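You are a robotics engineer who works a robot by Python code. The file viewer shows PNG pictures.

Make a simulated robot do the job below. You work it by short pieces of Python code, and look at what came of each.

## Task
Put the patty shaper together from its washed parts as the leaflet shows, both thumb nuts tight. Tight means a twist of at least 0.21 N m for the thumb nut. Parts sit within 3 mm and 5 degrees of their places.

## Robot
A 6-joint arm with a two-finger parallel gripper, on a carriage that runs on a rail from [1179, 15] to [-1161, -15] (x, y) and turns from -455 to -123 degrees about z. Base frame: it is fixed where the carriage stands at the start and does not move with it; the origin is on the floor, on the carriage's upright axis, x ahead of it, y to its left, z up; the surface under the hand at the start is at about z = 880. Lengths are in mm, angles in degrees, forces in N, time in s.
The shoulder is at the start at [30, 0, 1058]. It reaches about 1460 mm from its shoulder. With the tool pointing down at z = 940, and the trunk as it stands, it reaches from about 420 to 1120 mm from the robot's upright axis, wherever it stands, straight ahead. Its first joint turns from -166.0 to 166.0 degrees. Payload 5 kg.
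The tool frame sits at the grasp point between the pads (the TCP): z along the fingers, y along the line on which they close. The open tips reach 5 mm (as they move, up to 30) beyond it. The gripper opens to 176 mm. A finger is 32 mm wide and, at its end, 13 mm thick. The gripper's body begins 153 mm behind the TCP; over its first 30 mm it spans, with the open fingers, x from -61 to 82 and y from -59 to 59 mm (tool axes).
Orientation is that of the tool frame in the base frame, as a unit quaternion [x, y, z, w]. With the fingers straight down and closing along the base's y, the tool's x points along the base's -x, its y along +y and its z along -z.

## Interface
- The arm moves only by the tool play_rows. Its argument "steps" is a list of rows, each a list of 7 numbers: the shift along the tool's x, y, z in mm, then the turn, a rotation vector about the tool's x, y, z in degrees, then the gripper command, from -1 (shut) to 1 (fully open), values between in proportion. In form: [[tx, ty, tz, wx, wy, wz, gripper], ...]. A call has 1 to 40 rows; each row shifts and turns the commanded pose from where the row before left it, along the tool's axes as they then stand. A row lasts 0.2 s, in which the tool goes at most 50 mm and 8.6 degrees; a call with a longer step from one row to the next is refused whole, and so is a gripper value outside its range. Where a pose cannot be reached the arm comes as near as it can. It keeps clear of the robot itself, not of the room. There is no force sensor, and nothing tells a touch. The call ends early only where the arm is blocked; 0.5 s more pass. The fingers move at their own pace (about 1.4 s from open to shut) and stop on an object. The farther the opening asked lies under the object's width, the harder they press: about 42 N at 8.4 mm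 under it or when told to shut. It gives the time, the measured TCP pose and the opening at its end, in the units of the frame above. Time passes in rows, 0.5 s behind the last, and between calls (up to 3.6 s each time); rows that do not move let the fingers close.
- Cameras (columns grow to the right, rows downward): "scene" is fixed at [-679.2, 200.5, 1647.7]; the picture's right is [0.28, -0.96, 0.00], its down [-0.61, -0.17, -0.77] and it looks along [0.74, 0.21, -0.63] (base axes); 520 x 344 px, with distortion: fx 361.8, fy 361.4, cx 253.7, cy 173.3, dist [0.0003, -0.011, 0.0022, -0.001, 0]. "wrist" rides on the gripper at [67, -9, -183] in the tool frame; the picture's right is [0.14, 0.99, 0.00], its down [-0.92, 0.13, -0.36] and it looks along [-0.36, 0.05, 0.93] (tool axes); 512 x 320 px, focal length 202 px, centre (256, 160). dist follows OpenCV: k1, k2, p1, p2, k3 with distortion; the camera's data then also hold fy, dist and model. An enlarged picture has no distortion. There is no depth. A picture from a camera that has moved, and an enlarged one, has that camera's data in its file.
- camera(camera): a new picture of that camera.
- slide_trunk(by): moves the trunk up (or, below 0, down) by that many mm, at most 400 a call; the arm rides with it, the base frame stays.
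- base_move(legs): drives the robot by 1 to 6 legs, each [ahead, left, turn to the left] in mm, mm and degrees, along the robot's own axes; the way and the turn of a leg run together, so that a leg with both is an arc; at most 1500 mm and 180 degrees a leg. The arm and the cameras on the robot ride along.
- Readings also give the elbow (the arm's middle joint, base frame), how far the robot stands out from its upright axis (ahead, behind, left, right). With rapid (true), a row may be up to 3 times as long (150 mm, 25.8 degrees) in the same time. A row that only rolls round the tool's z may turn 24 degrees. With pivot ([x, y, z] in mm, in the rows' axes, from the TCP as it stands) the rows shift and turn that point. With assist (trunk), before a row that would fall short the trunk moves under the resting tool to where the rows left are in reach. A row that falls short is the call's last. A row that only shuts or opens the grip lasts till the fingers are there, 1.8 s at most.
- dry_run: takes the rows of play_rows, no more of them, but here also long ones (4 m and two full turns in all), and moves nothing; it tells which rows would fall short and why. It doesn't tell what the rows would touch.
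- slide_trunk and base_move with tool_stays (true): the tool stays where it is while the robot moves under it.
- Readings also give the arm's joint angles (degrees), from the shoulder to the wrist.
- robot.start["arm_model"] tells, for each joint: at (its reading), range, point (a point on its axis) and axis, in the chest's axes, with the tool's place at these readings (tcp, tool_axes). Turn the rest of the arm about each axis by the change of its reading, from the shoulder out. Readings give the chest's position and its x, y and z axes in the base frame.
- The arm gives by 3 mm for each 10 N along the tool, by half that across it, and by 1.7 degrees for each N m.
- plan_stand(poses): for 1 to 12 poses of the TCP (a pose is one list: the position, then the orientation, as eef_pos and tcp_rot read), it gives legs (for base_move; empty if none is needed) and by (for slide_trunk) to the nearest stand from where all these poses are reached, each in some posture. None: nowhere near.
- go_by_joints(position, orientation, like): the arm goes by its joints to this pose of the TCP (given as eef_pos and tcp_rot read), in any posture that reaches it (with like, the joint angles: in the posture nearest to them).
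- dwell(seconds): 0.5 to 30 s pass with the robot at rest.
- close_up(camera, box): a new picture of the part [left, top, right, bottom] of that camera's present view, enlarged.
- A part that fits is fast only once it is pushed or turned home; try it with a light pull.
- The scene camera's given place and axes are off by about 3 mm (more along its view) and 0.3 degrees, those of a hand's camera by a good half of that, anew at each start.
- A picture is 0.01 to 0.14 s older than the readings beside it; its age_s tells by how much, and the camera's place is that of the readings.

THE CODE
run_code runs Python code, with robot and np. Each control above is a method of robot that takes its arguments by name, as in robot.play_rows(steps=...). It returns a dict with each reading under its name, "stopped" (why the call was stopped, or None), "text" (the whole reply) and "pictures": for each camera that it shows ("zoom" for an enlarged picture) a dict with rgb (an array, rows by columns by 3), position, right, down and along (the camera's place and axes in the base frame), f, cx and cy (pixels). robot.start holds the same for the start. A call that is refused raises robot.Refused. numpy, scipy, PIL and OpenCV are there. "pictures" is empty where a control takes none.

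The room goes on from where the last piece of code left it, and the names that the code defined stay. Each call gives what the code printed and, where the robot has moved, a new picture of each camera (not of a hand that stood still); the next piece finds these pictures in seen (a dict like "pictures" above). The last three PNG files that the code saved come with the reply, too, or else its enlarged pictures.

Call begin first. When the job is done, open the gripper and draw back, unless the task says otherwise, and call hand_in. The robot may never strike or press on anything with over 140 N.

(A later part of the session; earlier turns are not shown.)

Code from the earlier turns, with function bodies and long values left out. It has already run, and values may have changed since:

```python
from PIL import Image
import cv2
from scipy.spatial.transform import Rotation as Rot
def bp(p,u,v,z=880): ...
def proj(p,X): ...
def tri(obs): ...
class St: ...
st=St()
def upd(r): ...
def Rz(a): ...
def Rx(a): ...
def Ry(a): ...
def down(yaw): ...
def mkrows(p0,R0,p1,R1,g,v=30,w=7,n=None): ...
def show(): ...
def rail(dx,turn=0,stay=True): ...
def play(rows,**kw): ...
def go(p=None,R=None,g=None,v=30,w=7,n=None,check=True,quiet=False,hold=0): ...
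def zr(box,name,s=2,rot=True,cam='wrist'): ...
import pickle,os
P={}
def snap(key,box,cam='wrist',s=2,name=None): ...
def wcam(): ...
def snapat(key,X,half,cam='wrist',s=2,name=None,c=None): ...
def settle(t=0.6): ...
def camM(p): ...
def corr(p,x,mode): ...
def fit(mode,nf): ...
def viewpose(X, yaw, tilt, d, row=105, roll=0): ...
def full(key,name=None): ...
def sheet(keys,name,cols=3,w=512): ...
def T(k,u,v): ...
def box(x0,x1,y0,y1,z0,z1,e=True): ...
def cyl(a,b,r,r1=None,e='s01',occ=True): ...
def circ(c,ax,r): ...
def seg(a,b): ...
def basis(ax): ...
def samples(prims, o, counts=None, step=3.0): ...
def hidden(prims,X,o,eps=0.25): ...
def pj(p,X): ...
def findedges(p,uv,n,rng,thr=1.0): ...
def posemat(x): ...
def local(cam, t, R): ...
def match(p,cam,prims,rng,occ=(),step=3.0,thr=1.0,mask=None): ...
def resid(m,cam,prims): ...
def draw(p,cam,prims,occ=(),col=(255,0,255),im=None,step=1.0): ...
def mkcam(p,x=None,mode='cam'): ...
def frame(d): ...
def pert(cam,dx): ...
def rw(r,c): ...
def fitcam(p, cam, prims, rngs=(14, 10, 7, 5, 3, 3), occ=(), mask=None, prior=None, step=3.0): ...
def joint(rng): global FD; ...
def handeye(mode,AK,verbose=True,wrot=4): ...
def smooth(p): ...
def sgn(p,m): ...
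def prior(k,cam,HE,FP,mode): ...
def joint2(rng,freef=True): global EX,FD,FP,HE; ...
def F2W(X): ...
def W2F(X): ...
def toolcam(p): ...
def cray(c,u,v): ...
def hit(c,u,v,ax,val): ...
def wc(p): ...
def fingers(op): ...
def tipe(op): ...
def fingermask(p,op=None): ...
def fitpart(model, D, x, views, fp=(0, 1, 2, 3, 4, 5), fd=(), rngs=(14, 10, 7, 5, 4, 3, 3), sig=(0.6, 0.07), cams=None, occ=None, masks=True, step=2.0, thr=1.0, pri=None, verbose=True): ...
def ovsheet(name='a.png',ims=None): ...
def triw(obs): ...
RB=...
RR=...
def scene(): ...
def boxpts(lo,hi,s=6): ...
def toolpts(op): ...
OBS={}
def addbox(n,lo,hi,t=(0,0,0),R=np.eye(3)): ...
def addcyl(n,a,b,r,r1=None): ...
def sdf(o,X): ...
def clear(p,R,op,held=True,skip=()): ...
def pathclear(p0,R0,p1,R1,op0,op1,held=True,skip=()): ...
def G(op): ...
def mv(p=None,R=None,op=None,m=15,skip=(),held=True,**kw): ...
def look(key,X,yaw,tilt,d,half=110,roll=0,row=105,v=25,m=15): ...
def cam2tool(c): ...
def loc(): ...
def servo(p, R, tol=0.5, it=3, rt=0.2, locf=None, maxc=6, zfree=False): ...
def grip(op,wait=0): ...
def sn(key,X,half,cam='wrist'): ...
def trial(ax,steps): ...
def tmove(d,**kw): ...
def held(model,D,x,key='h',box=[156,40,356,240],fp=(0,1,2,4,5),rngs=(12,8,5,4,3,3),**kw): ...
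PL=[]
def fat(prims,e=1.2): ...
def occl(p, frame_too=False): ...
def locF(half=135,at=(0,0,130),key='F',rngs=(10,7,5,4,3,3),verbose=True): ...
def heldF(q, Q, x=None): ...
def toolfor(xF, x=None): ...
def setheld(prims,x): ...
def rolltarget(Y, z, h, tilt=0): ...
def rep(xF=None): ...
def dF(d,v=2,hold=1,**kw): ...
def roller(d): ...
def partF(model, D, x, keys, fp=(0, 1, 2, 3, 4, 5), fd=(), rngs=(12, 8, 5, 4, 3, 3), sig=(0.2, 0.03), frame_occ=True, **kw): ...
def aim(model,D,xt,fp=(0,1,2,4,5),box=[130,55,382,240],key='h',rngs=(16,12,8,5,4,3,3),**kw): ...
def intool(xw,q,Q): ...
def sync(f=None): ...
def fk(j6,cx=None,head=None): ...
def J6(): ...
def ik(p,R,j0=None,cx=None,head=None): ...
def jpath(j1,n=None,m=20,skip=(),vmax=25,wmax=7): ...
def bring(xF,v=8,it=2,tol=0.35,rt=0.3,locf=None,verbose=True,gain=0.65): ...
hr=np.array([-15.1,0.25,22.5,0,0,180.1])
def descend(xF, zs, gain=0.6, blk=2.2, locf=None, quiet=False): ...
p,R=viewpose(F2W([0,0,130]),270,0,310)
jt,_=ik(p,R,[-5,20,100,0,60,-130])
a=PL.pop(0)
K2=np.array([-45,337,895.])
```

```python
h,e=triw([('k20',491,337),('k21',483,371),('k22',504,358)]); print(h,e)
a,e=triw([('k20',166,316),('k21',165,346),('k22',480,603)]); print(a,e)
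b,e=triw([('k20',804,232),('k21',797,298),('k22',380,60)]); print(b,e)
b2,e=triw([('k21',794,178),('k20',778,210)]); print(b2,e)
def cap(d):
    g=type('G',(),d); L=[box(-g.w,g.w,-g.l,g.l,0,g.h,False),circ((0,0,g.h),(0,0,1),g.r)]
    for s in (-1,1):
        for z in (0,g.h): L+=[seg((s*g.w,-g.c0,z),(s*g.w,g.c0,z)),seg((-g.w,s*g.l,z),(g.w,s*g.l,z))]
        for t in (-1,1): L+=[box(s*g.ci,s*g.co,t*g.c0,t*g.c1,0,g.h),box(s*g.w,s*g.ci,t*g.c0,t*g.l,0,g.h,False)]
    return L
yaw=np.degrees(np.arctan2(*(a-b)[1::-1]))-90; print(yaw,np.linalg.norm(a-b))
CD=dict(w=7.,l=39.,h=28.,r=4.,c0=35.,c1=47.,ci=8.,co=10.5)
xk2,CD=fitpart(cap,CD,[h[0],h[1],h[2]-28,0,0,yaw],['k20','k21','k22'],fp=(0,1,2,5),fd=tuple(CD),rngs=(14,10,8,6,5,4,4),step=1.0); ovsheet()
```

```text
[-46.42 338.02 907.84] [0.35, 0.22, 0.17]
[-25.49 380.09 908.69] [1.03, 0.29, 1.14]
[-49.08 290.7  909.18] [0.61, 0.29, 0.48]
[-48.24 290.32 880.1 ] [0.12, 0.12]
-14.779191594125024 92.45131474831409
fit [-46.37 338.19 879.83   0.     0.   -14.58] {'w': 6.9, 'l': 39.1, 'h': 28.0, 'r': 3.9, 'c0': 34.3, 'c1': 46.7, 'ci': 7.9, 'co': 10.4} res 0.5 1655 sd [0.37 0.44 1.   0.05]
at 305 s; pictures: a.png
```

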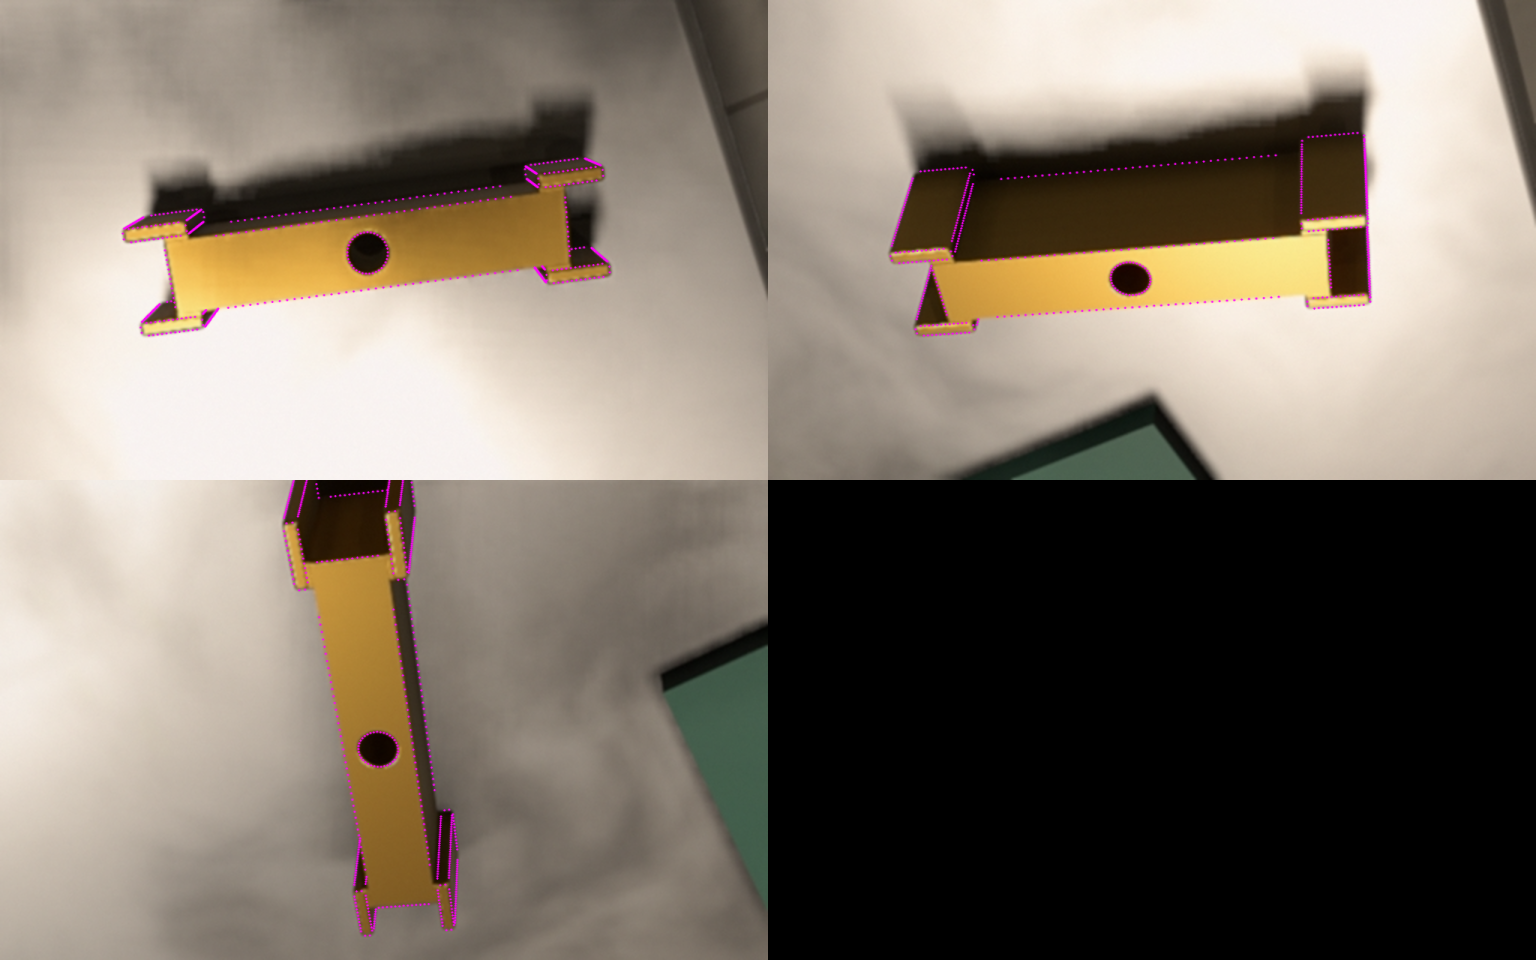

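```python
def relpose(xw,p,Q):
    return intool(xw,p,Q)
def approach(model,D,xw,pg,Qg,op,heights=(60,12,0),box=[176,70,336,200],fp=(0,1,2,5),m=2,skip=(),zfit=False,step=1.0,first=True,rngs=(20,14,10,7,5,4,4)):
    # go down to the grip pose (pg,Qg), steering by pictures of the part at base pose xw
    xt=intool(xw,pg,Qg); ax=Qg.apply([0,0,-1]); Rt=Rot.from_matrix(posemat(xt)[1])
    if first: mv(pg+ax*heights[0],Qg,op=op,m=m,skip=skip,v=20,hold=2,quiet=True)
    for i,hh in enumerate(heights):
        q,Q=sync(); x0=intool(xw,q,Q)
        x=aim(model,D,x0,fp=tuple(a for a in fp if zfit or a!=2),box=box,step=step,rngs=rngs,verbose=False)
        t,R=posemat(x); nxt=heights[min(i+1,len(heights)-1)]
        dRt=Rot.from_matrix(R)*Rt.inv(); e=t-dRt.apply(xt[:3]+[0,0,nxt])
        print('h',hh,'part off',t-xt[:3]-[0,0,hh],'rot',np.degrees(dRt.as_rotvec()),np.round(st.res,2))
        last=i==len(heights)-1
        if last and np.abs(e).max()<0.6: break
        go(st.cp+st.cR.apply(e*(0.7 if last else 1)),st.cR*dRt if not last else st.cR,v=10 if nxt>0 else 5,hold=2,quiet=True,check=False)
    return x,xt
CD=dict(w=7.,l=39.1,h=28.,r=3.9,c0=34.3,c1=46.7,ci=7.9,co=10.4)
Qg=down(xk2[5]+90); pg=np.r_[xk2[:2],879.8+28+19.7]-Qg.apply([0,0.3,0])
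mv(pg+[0,0,110],Qg,op=36,hold=3,quiet=True)
x,xt=approach(cap,CD,xk2,pg,Qg,36,skip=('cap2',)); ovsheet('h.png'); print(x,xt)
```

```text
h 60 part off [-1.24 -1.23 -0.18] rot [-0.08  0.02  0.14] [  0.89 554.  ]
h 12 part off [0.98 3.6  0.59] rot [-0.07  0.02 -3.38] [ 0.35 80.  ]
h 0 part off [-0.96 -3.32  1.79] rot [ 0.1  -0.28  5.03] [ 1.01 80.  ]
[  -0.96   -3.02   49.47 -179.71    0.09  -84.97] [  0.     0.3   47.67 180.     0.   -90.  ]
at 312 s; pictures: scene, wrist, h.png
```

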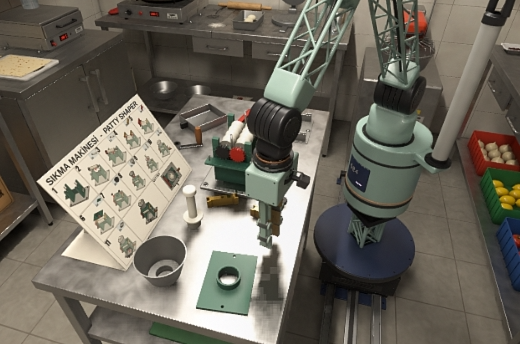

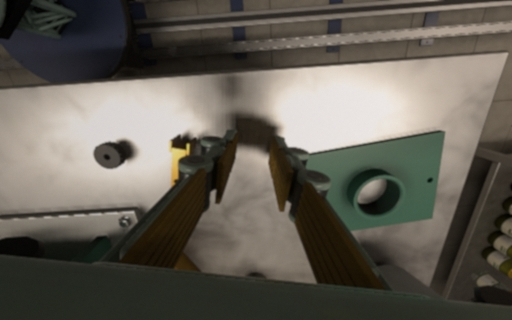

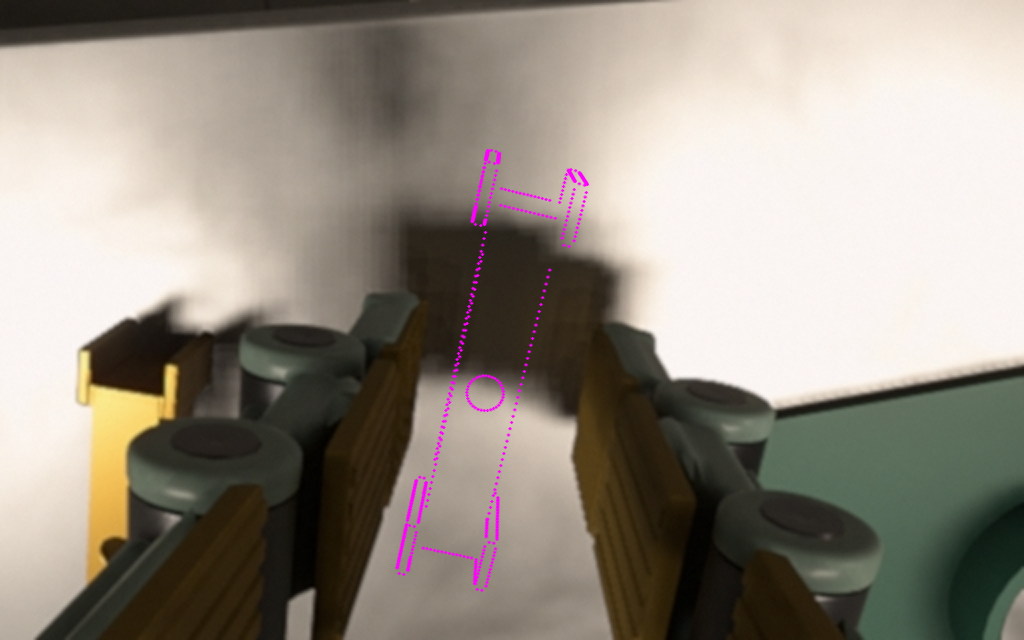

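```python
import glob
fs=sorted(glob.glob('*.png'),key=os.path.getmtime)[-16:]; print(fs)
show(); print(pg)
z=[f for f in fs if 'zoom' in f][-3:]; w=[f for f in fs if 'wrist' in f][-5:]
sheet([np.array(Image.open(f).convert('RGB')) for f in z+w],'a.png',3,512)
sn('s',[-20,360,900],55,'scene')
```

```text
['m1.png', 'm2.png', 'm3.png', 'r0.png', 'r1.png', 'r2.png', 'r3.png', 'sh.png', 'c0.png', 'c1.png', 's.png', 'k20.png', 'k21.png', 'k22.png', 'a.png', 'h.png']
t 311.5 p [-47.5 339.7 926.5] err [-0.86  0.5  -1.53] rerr [0.02, -0.06, 0.06] open 35.9 J [-26.2, 32.6, 0.0, 105.7, 0.5, 41.6, 76.0] stop None
[-46.08 338.11 927.5 ]
Traceback (most recent call last):
  File "code54", line 6, in <module>
    sheet([np.array(Image.open(f).convert('RGB')) for f in z+w],'a.png',3,512)
    ~~~~~^^^^^^^^^^^^^^^^^^^^^^^^^^^^^^^^^^^^^^^^^^^^^^^^^^^^^^^^^^^^^^^^^^^^^
  File "code17", line 15, in sheet
    Image.fromarray(np.vstack([np.hstack(ims[i:i+cols]) for i in range(0,len(ims),cols)])).save(name)
                    ~~~~~~~~~^^^^^^^^^^^^^^^^^^^^^^^^^^^^^^^^^^^^^^^^^^^^^^^^^^^^^^^^^^^^
ValueError: need at least one array to concatenate
at 312 s; pictures: none, as the robot has not moved
```

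```python
print(os.listdir('.')[:60], os.listdir('..'))
sn('s',[-20,360,900],55,'scene')
snap('a',[120,80,280,230])
```

```text
['r3.png', 'now.json', '.link', 'r1.png', 'm2.png', 'm0.png', '.new', 'k21.png', 'a.png', 'c0.png', '.mark', 'c.png', 's.png', 'h.png', 'm0a.png', '.shown', 'k20.png', 'm1.png', 'lib.py', 'sh.png', 'printed.txt', 'k22.png', 'c1.png', 'r2.png', 'pics', 'm3.png', 'm0b.png', 'r0.png', 'b.png'] ['start0']
at 312 s; pictures: s.png, a.png
```

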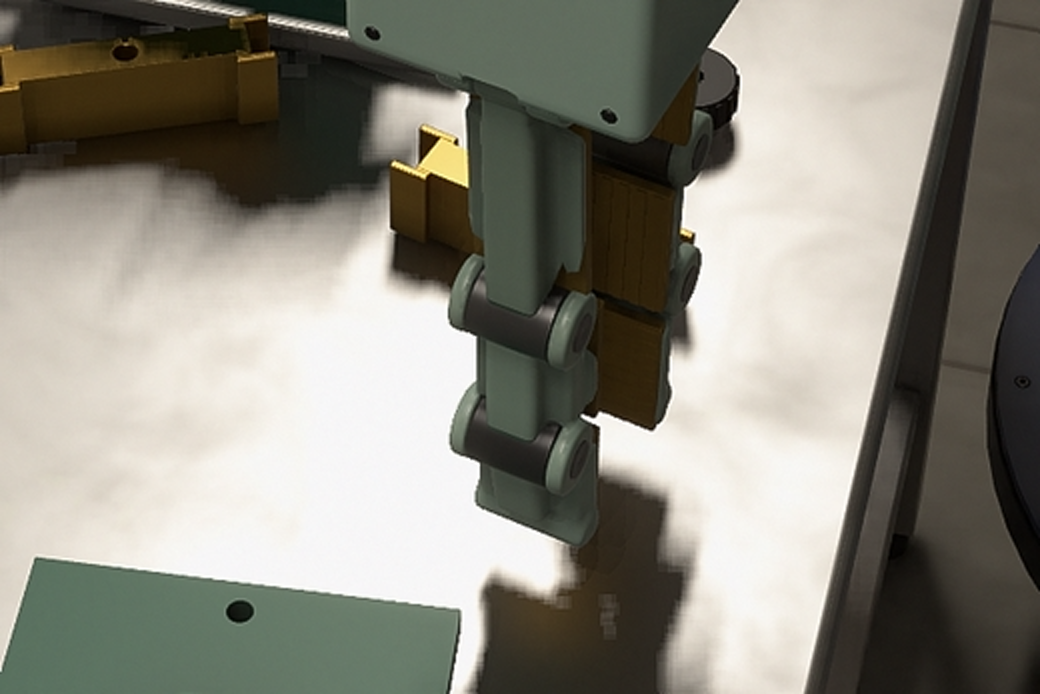

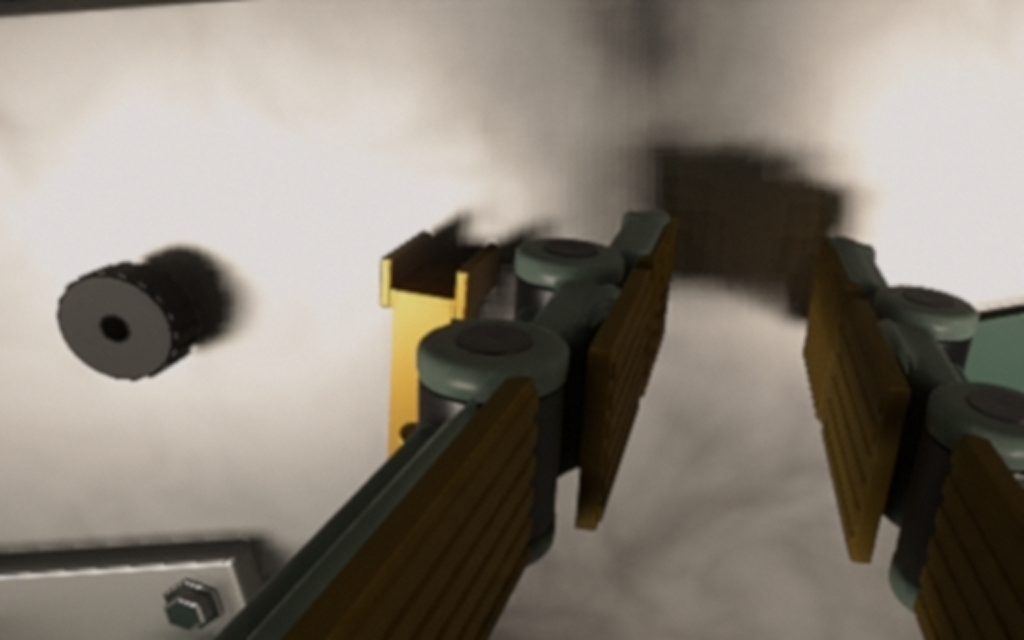

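```python
fs=sorted(glob.glob('pics/*.png'),key=lambda f:int(os.path.basename(f).split('_')[0]))[-34:]; print([os.path.basename(f) for f in fs])
w=[f for f in fs if 'wrist' in f or 'zoom' in f or 'scene' in f]
ims=[]
for f in w[-30:]:
    im=cv2.resize(np.array(Image.open(f).convert('RGB')),(512,320)); cv2.putText(im,os.path.basename(f),(5,25),0,0.8,(255,0,0),2); ims.append(im)
sheet(ims[:15],'a.png',3,512); sheet(ims[15:],'b.png',3,512)
```

```text
['497_wrist.png', '498_zoom.png', '500_wrist.png', '501_zoom.png', '502_zoom.png', '503_wrist.png', '503_scene.png', '511_wrist.png', '512_wrist.png', '513_zoom.png', '517_wrist.png', '518_wrist.png', '519_zoom.png', '520_wrist.png', '520_scene.png', '524_wrist.png', '528_wrist.png', '529_zoom.png', '533_wrist.png', '534_zoom.png', '538_wrist.png', '539_zoom.png', '540_scene.png', '540_wrist.png', '545_wrist.png', '546_zoom.png', '548_wrist.png', '549_zoom.png', '551_wrist.png', '552_zoom.png', '554_scene.png', '554_wrist.png', '555_zoom.png', '556_zoom.png']
at 312 s; pictures: a.png, b.png
```

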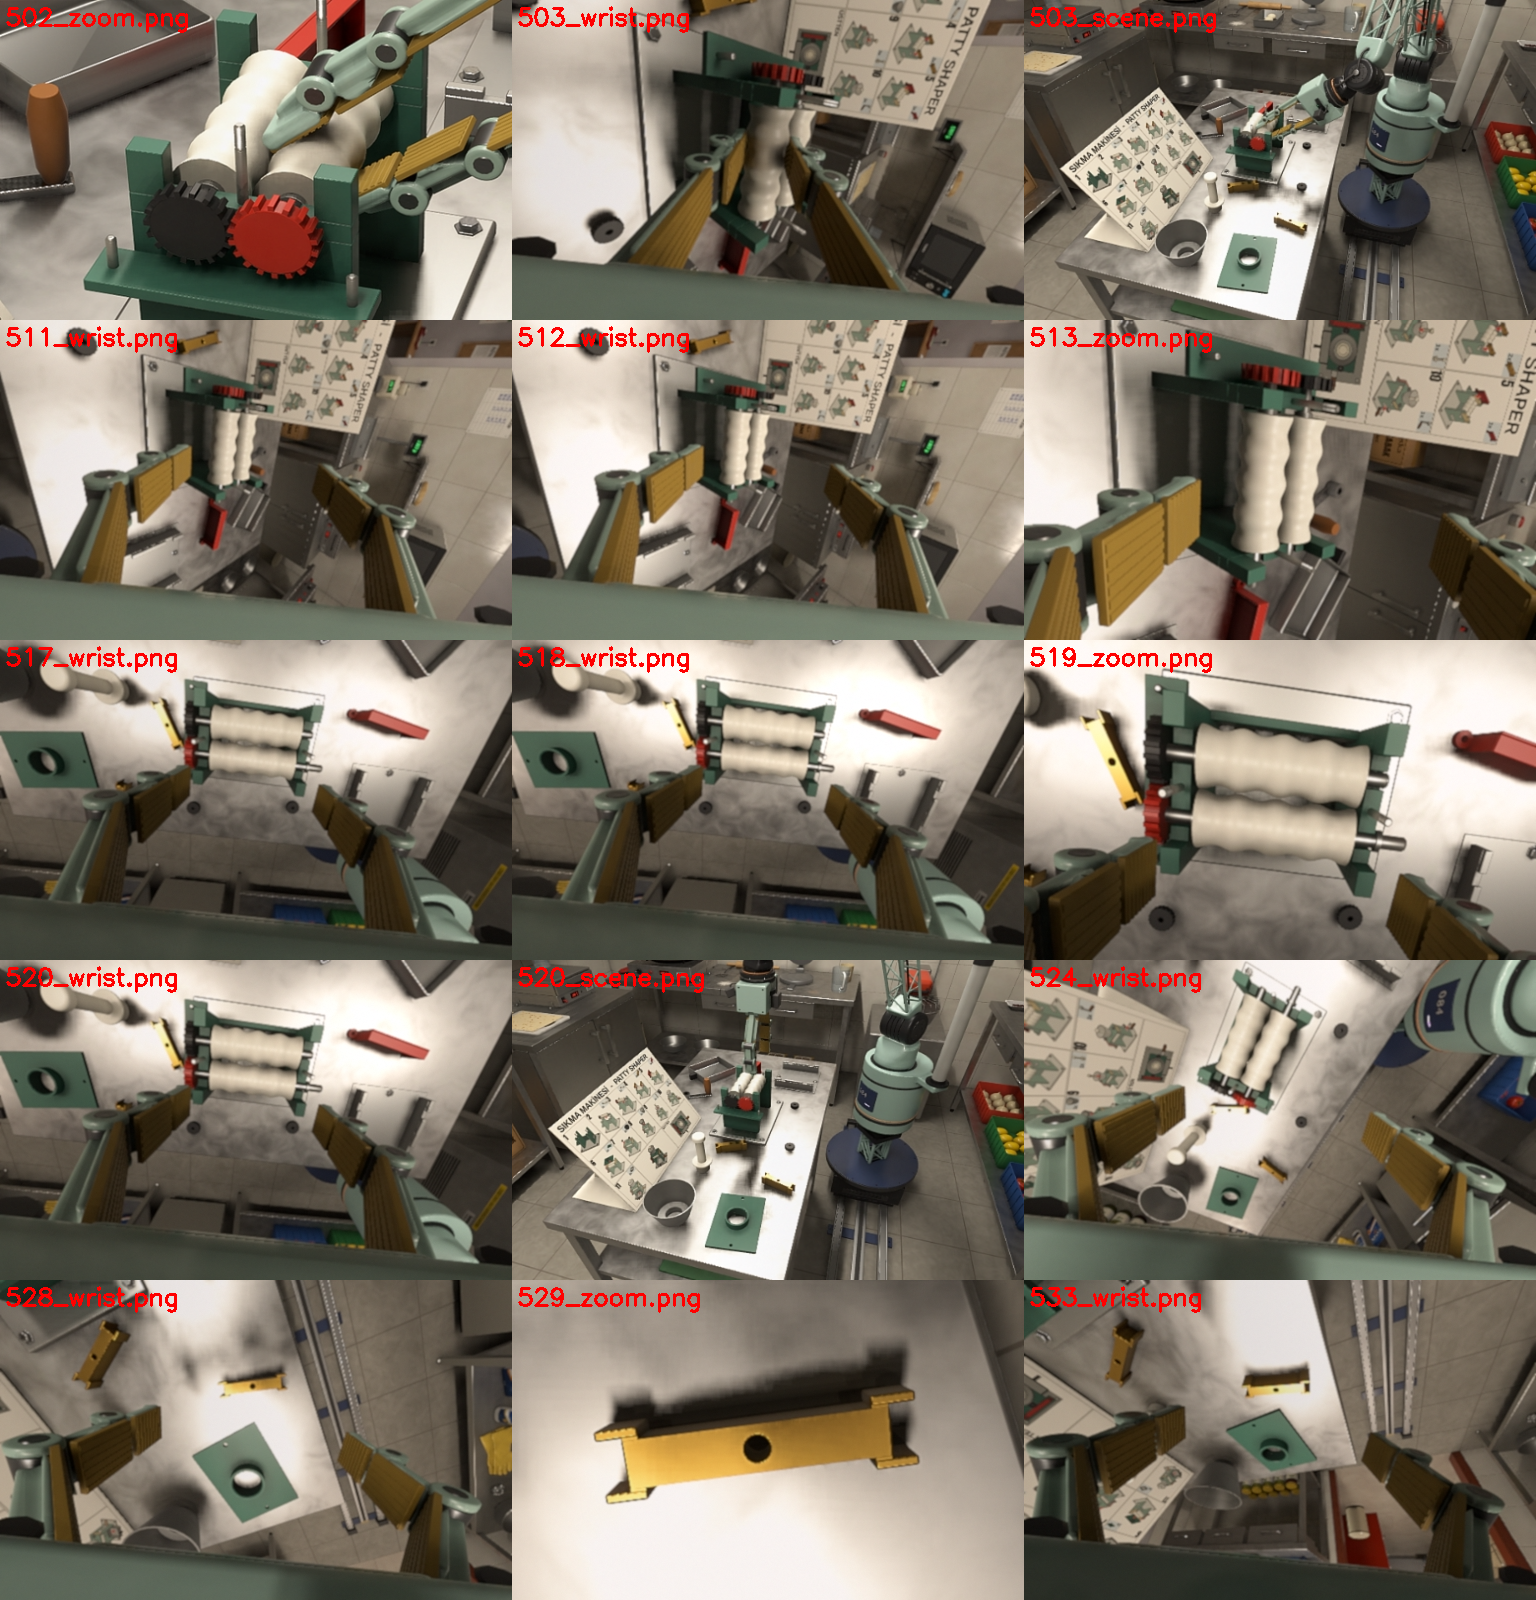

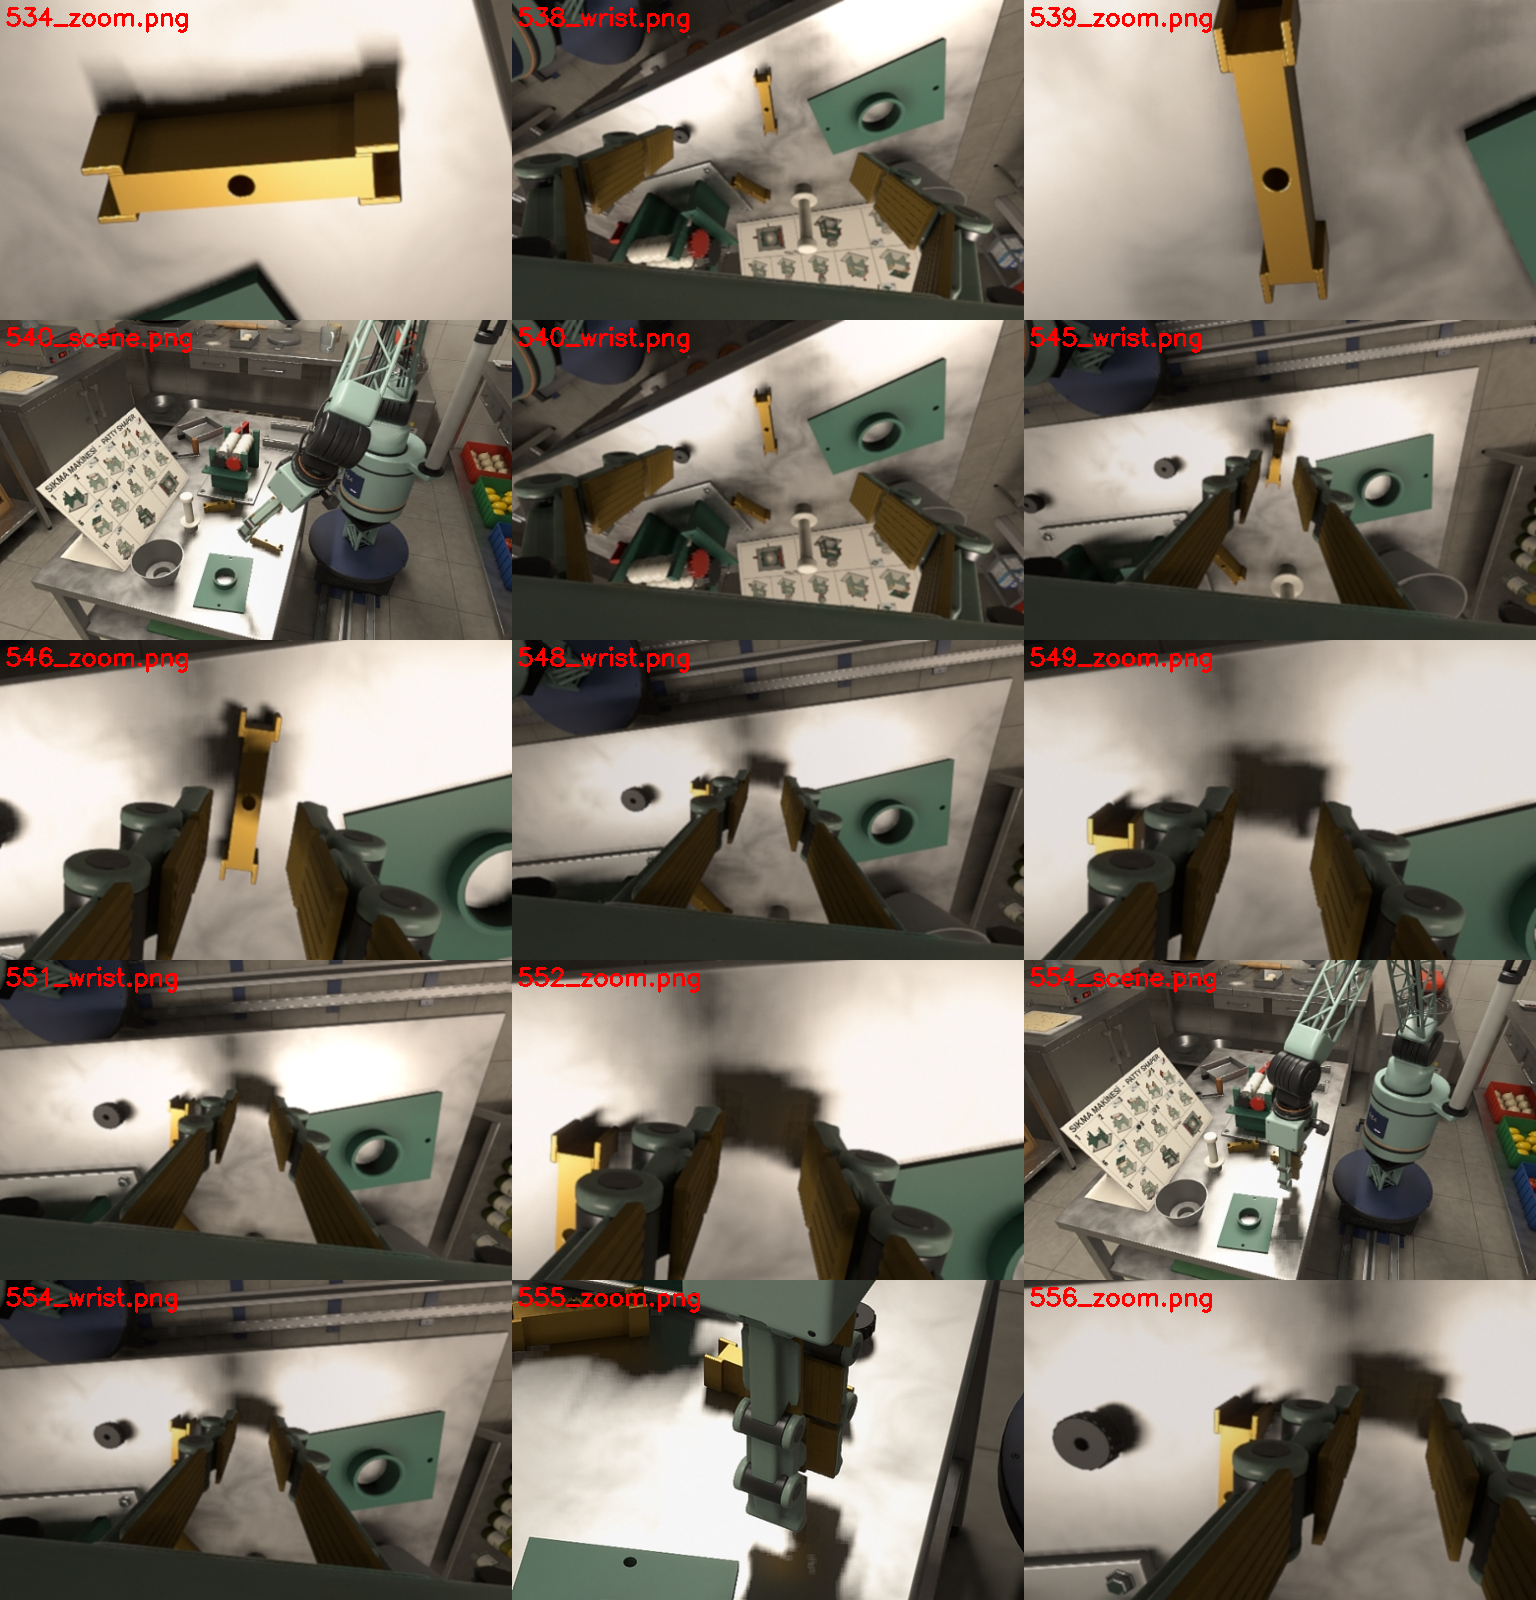

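```python
def approach(model,D,xw,pg,Qg,op,heights=(60,12,0),box=[176,70,336,200],fp=(0,1,2,5),m=2,skip=(),zfit=False,step=1.0,first=True,rngs=(20,14,10,7,5,4,4),nmin=150,rmax=1.3,lim=4.5):
    xt=intool(xw,pg,Qg); ax=Qg.apply([0,0,-1]); Rt=Rot.from_matrix(posemat(xt)[1])
    if first: mv(pg+ax*heights[0],Qg,op=op,m=m,skip=skip,v=20,hold=2,quiet=True)
    for i,hh in enumerate(heights):
        q,Q=sync(); x0=intool(xw,q,Q)
        x=aim(model,D,x0,fp=tuple(a for a in fp if zfit or a!=2),box=box,step=step,rngs=rngs,verbose=False)
        t,R=posemat(x); nxt=heights[min(i+1,len(heights)-1)]
        dRt=Rot.from_matrix(R)*Rt.inv(); e=t-dRt.apply(xt[:3]+[0,0,nxt])
        print('h',hh,'part off',t-xt[:3]-[0,0,hh],'rot',np.degrees(dRt.as_rotvec()),np.round(st.res,2),'vs expected',(x-x0)[:3])
        if st.res[1]<nmin or st.res[0]>rmax or np.abs((x-x0)[:3]).max()>lim: ovsheet('h.png'); raise RuntimeError('part not where expected')
        last=i==len(heights)-1
        if last and np.abs(e).max()<0.6: break
        go(st.cp+st.cR.apply(e*(0.7 if last else 1)),st.cR*dRt if not last else st.cR,v=10 if nxt>0 else 5,hold=2,quiet=True,check=False)
    return x,xt
g=hit(wc(P['a']),410,432,2,907.8); print(g)
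go(st.cp+[0,0,90],v=15,quiet=True); del OBS['cap2']; addcyl('cap2',(g[0],g[1],880),(g[0],g[1],909),50)
mv(op=150,hold=4,quiet=True); sync()
look('k20',[g[0],g[1],895],75,0,310,half=70)
look('k21',[g[0],g[1],895],120,20,330,half=70)
```

```text
[ 39.18 370.72 907.8 ]
t 317.2 p [  43.6  408.8 1018.4] err [-0.16  3.32 -1.89] rerr [0.0, 0.0, 0.3] open 150.1 J [-18.1, 24.3, 0.0, 107.5, -0.1, 48.3, 71.8] stop None
t 320.0 p [  42.7  353.3 1040.9] err [-2.23  1.13 -1.7 ] rerr [0.1, -0.11, 0.02] open 150.1 J [-28.0, 15.5, 0.0, 122.2, -25.7, 28.5, 58.2] stop None
at 320 s; pictures: scene, wrist, k20.png, k21.png
```

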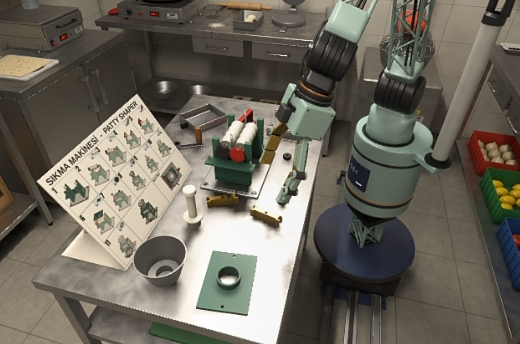

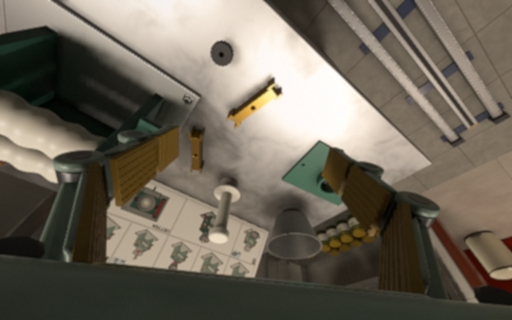

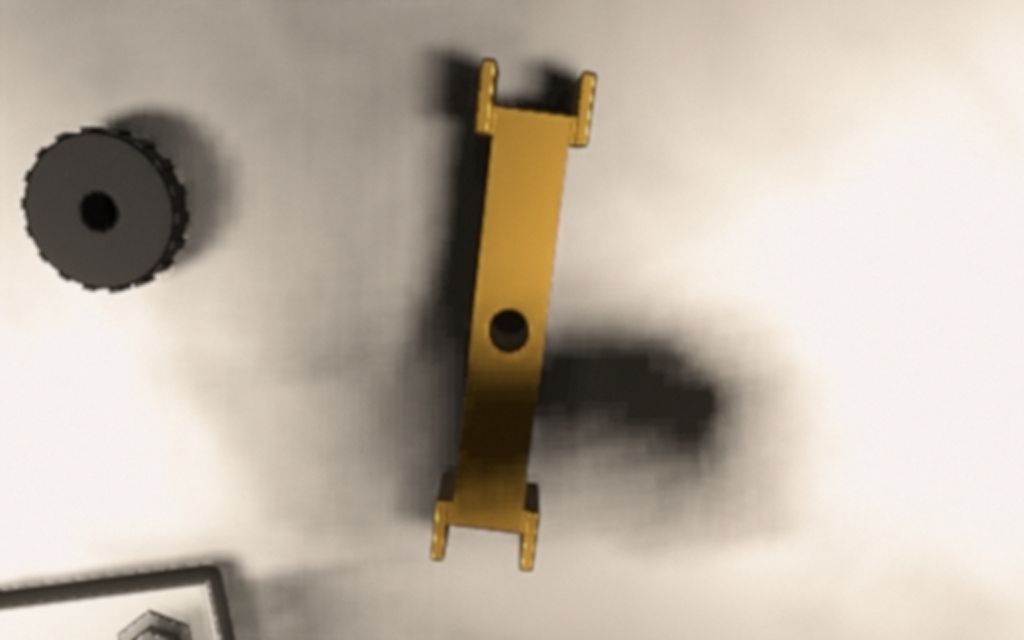

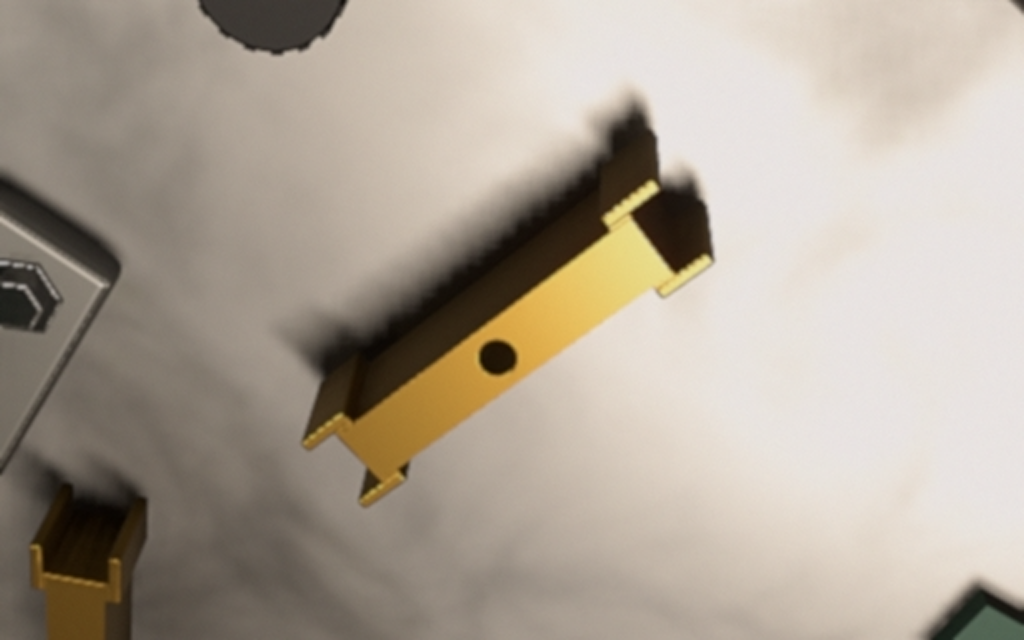

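```python
h,e=triw([('k20',509,330),('k21',497,357)]); print(h,e)
xk2,_=fitpart(cap,CD,[h[0],h[1],879.8,0,0,-13.5],['k20','k21'],fp=(0,1,5),rngs=(14,10,8,6,5,4,4),step=1.0)
Qg=down(xk2[5]+90); pg=np.r_[xk2[:2],879.8+28+19.7]-Qg.apply([0,0.3,0])
mv(pg+[0,0,110],Qg,op=36,hold=3,quiet=True)
x,xt=approach(cap,CD,xk2,pg,Qg,36,skip=('cap2',)); ovsheet('h.png'); print(x,xt)
```

```text
[ 37.86 372.97 906.52] [0.07, 0.07]
fit [ 38.08 372.86 879.8    0.     0.   -13.57] {} res 0.46 1117 sd [0.44 0.44 0.06]
h 60 part off [ 0.28 -1.7   0.89] rot [-0.1   0.1   0.07] [  0.85 546.  ] vs expected [-0.5  -0.49  0.  ]
h 12 part off [ 0.4  -0.12 -1.17] rot [-0.03  0.13 -0.04] [  0.75 623.  ] vs expected [ 1.05 -1.26  0.  ]
h 0 part off [ 0.61 -0.67 -0.78] rot [ 0.01  0.1  -0.05] [  0.79 594.  ] vs expected [ 0.42 -0.25  0.  ]
[  0.61  -0.37  46.92 179.9    0.01 -90.05] [  0.    0.3  47.7 180.    0.  -90. ]
at 327 s; pictures: scene, wrist, h.png
```

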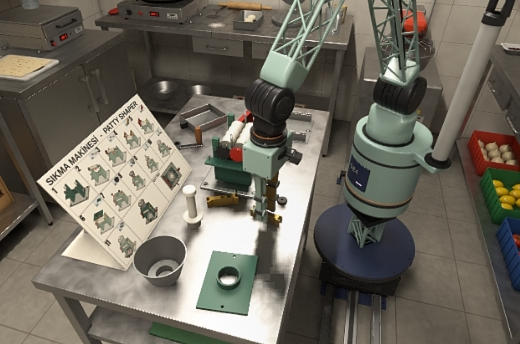

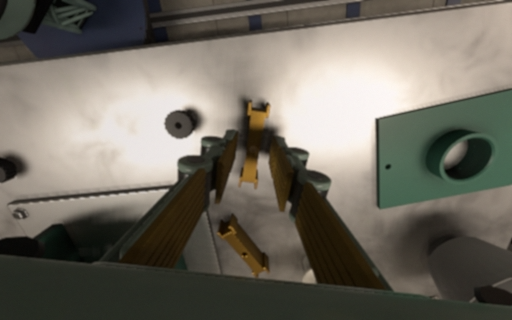

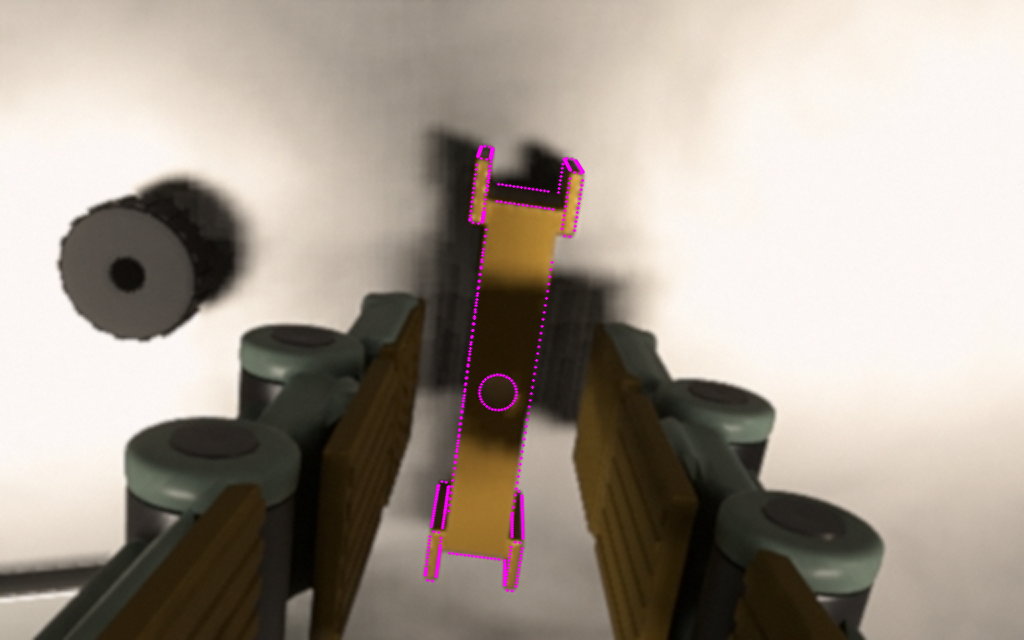

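```python
x=aim(cap,CD,xt,fp=(0,1,2,5),box=[186,90,326,200],step=0.8,rngs=(12,8,5,4,3,3))
grip(3,2); go(st.cp+[0,0,15],v=5,quiet=True); go(st.cp+[0,0,60],v=20,hold=2,quiet=True)
hk=aim(cap,CD,[x[0],0.3,x[2],180,0,-90],fp=(0,1,2,5),box=[186,90,326,200],step=0.8,rngs=(12,8,5,4,3,3))
hk2=aim(cap,CD,hk,fp=(0,1,2,3,4,5),box=[186,90,326,200],step=0.8,rngs=(5,4,3,3)); ovsheet('h.png')
```

```text
fit [  0.23  -0.21  48.89 180.     0.   -90.02] {} res 0.73 690 sd [0.05 0.02 0.16 0.03]
opening 14.1
fit [  0.16   0.27  48.24 180.     0.   -90.  ] {} res 0.59 443 sd [0.05 0.03 0.18 0.04]
fit [  0.19   0.09  48.23 179.94   0.47 -89.95] {} res 0.55 433 sd [0.08 0.05 0.19 0.15 0.13 0.04]
at 330 s; pictures: scene, wrist, h.png
```

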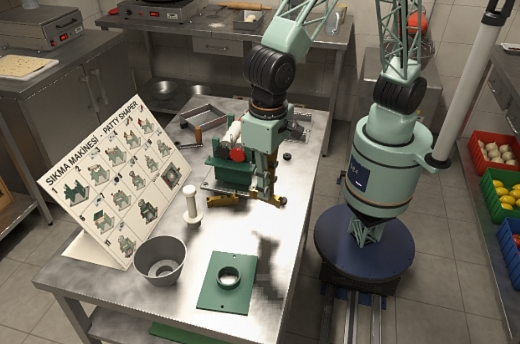

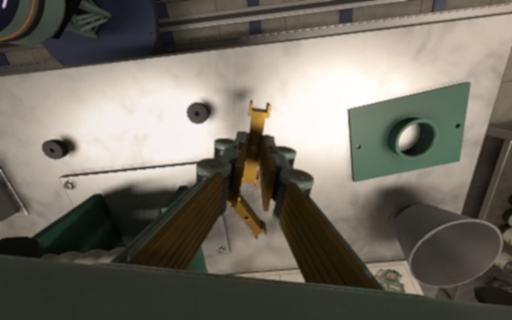

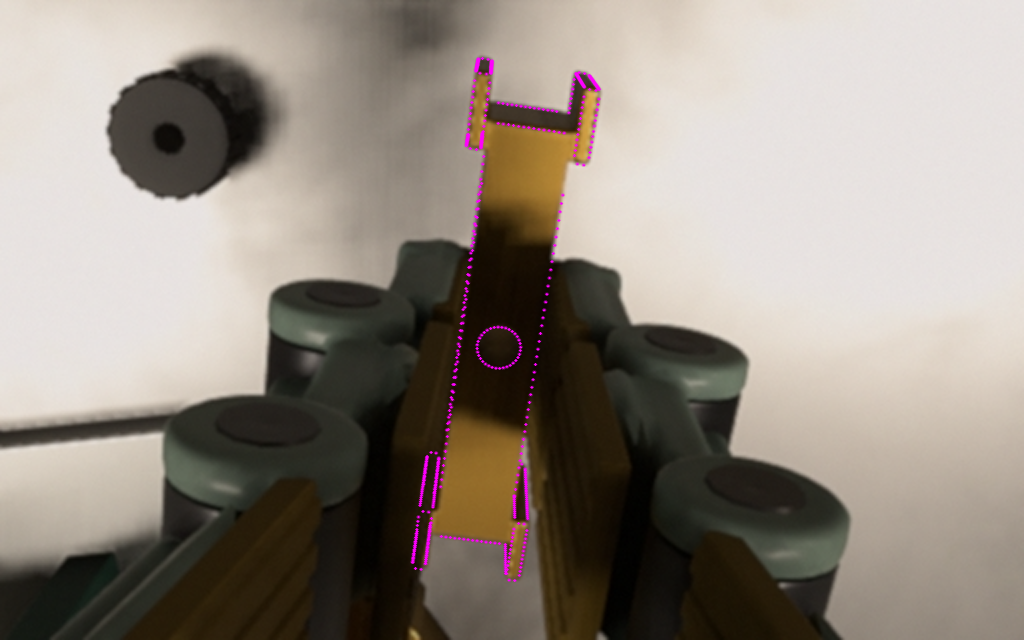

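```python
hk=np.array([0.17,0.25,48.3,180,0,-90]); setheld(cap(CD),hk); del OBS['cap2']; sync()
XA=[-71.9,0,137.2,0,0,0]
def at(X,z): X=list(X); X[2]=z; return X
p,Q=toolfor(at(XA,225)); mv([st.cp[0],st.cp[1],p[2]],quiet=True); mv(p,Q,hold=2,quiet=True); settle()
lf=lambda:locF(at=(-35,0,150),verbose=False)
sync(lf); print(heldF(st.q,st.Q)[0])
bring(at(XA,191),it=3,locf=lf); ovsheet()
print(aim(cap,CD,hk,fp=(0,1,2,5),box=[186,90,326,200],step=0.8,rngs=(5,4,3,3)))
sn('s',F2W([-72,0,180]),44,'scene')
```

```text
[-70.06  -3.5  223.21]
part at [-72.26   2.13 191.31] rot err [ 0.31  0.08 -0.08] [  0.44 458.  ]
part at [-72.05   1.22 191.48] rot err [ 0.3   0.14 -0.07] [  0.43 467.  ]
part at [-71.89   0.27 191.5 ] rot err [ 0.28  0.09 -0.07] [  0.43 460.  ]
fit [  0.36   0.37  48.13 180.     0.   -89.94] {} res 0.65 415 sd [0.05 0.03 0.19 0.04]
[  0.36   0.37  48.13 180.     0.   -89.94]
at 337 s; pictures: scene, wrist, a.png, h.png, s.png
```

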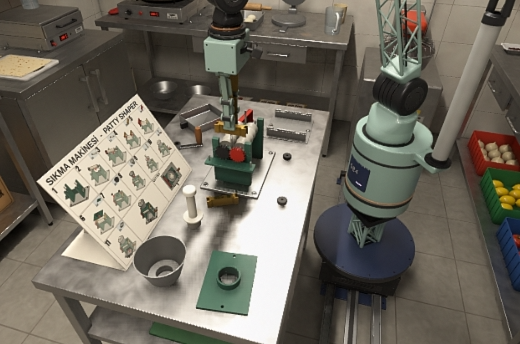

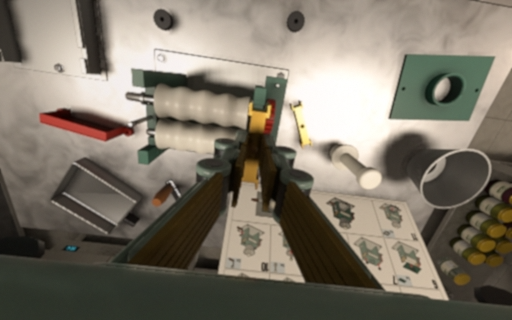

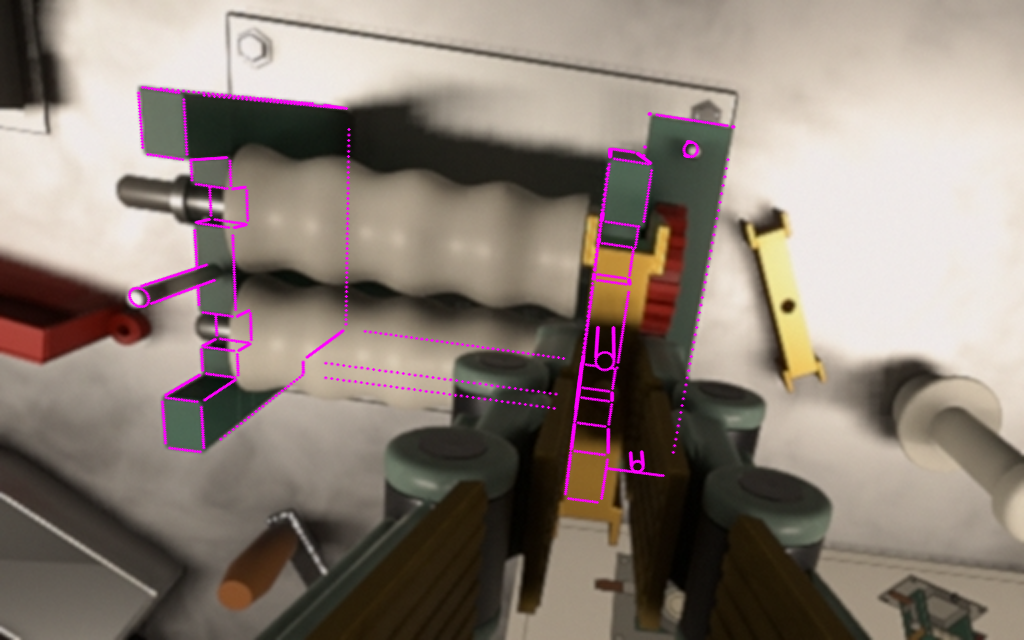

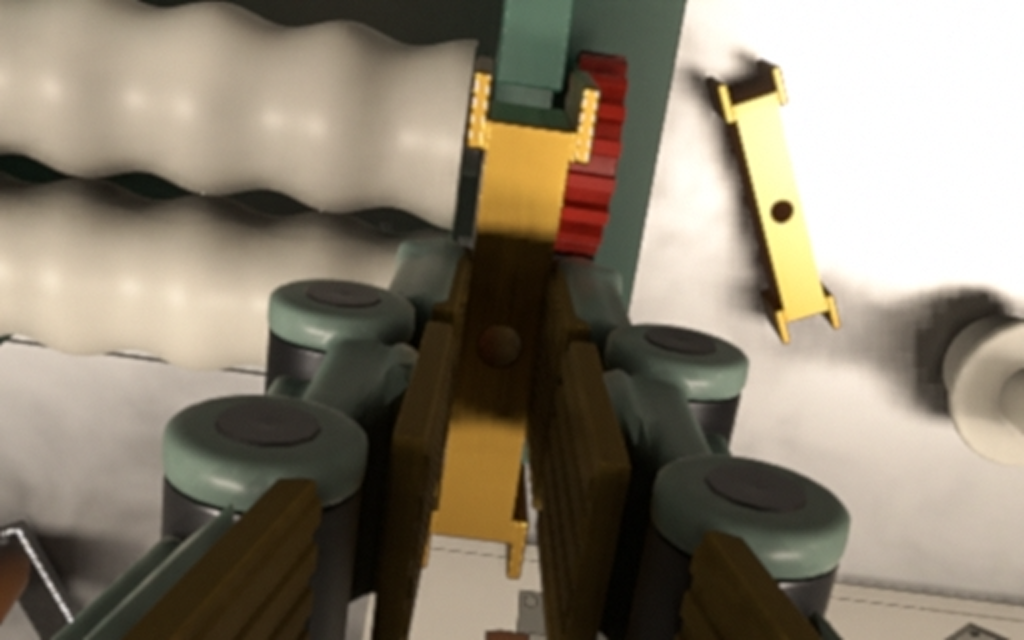

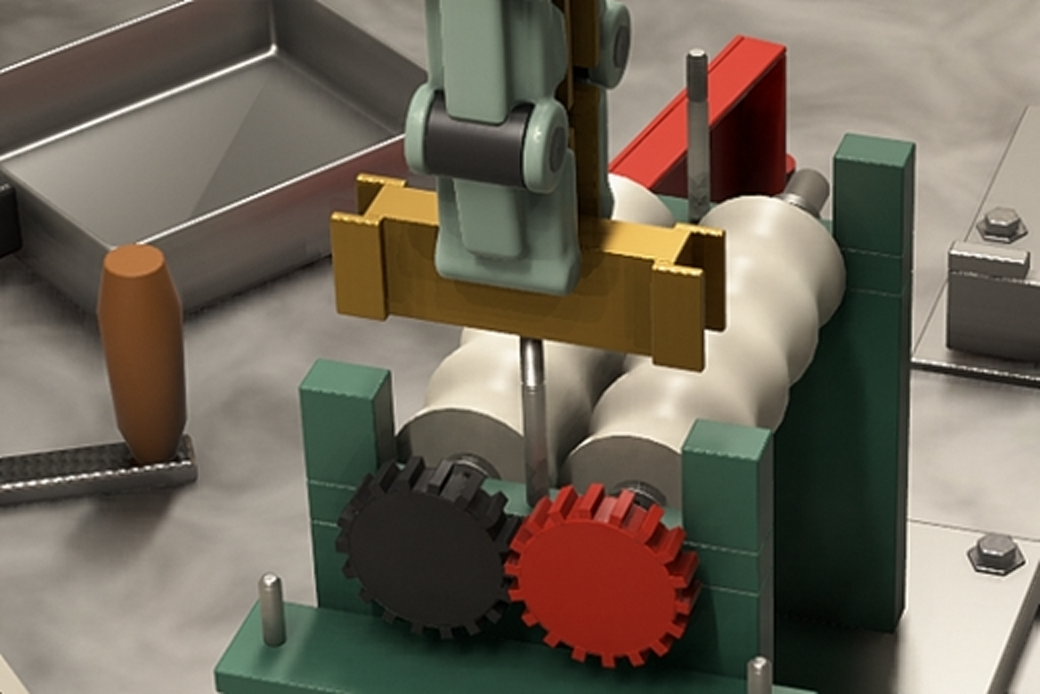

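```python
ok=descend(XA,[187.5,184,180,174,168,164.5,160,152,145,141],locf=lf)
sn('s',F2W([-72,0,160]),44,'scene')
```

```text
want 187.5 part at [-72.95  -0.   187.61] rot err [ 0.31  0.16 -0.04] [  0.44 442.  ]
want 184 part at [-72.83  -0.69 184.08] rot err [ 0.36  0.1  -0.05] [  0.54 444.  ]
want 180 part at [-71.36   0.4  180.87] rot err [ 0.31  0.1  -0.06] [  0.45 461.  ]
want 174 part at [-71.42   0.96 175.33] rot err [ 0.1   0.04 -0.06] [  0.43 456.  ]
want 168 part at [-71.62   0.91 169.12] rot err [-0.03 -0.11 -0.07] [  0.39 454.  ]
want 164.5 part at [-72.48  -0.34 165.73] rot err [ 0.24  0.08 -0.09] [  0.48 445.  ]
want 160 part at [-71.58  -0.2  160.03] rot err [-0.05 -0.06 -0.06] [  0.37 442.  ]
want 152 part at [-71.54   0.51 150.89] rot err [-0.   -0.06 -0.06] [  0.4 454. ]
want 145 part at [-72.16  -0.29 146.01] rot err [ 0.04 -0.09 -0.06] [  0.53 455.  ]
want 141 part at [-72.13  -0.34 141.25] rot err [ 0.04 -0.09 -0.03] [  0.49 460.  ]
at 347 s; pictures: scene, wrist, s.png
```

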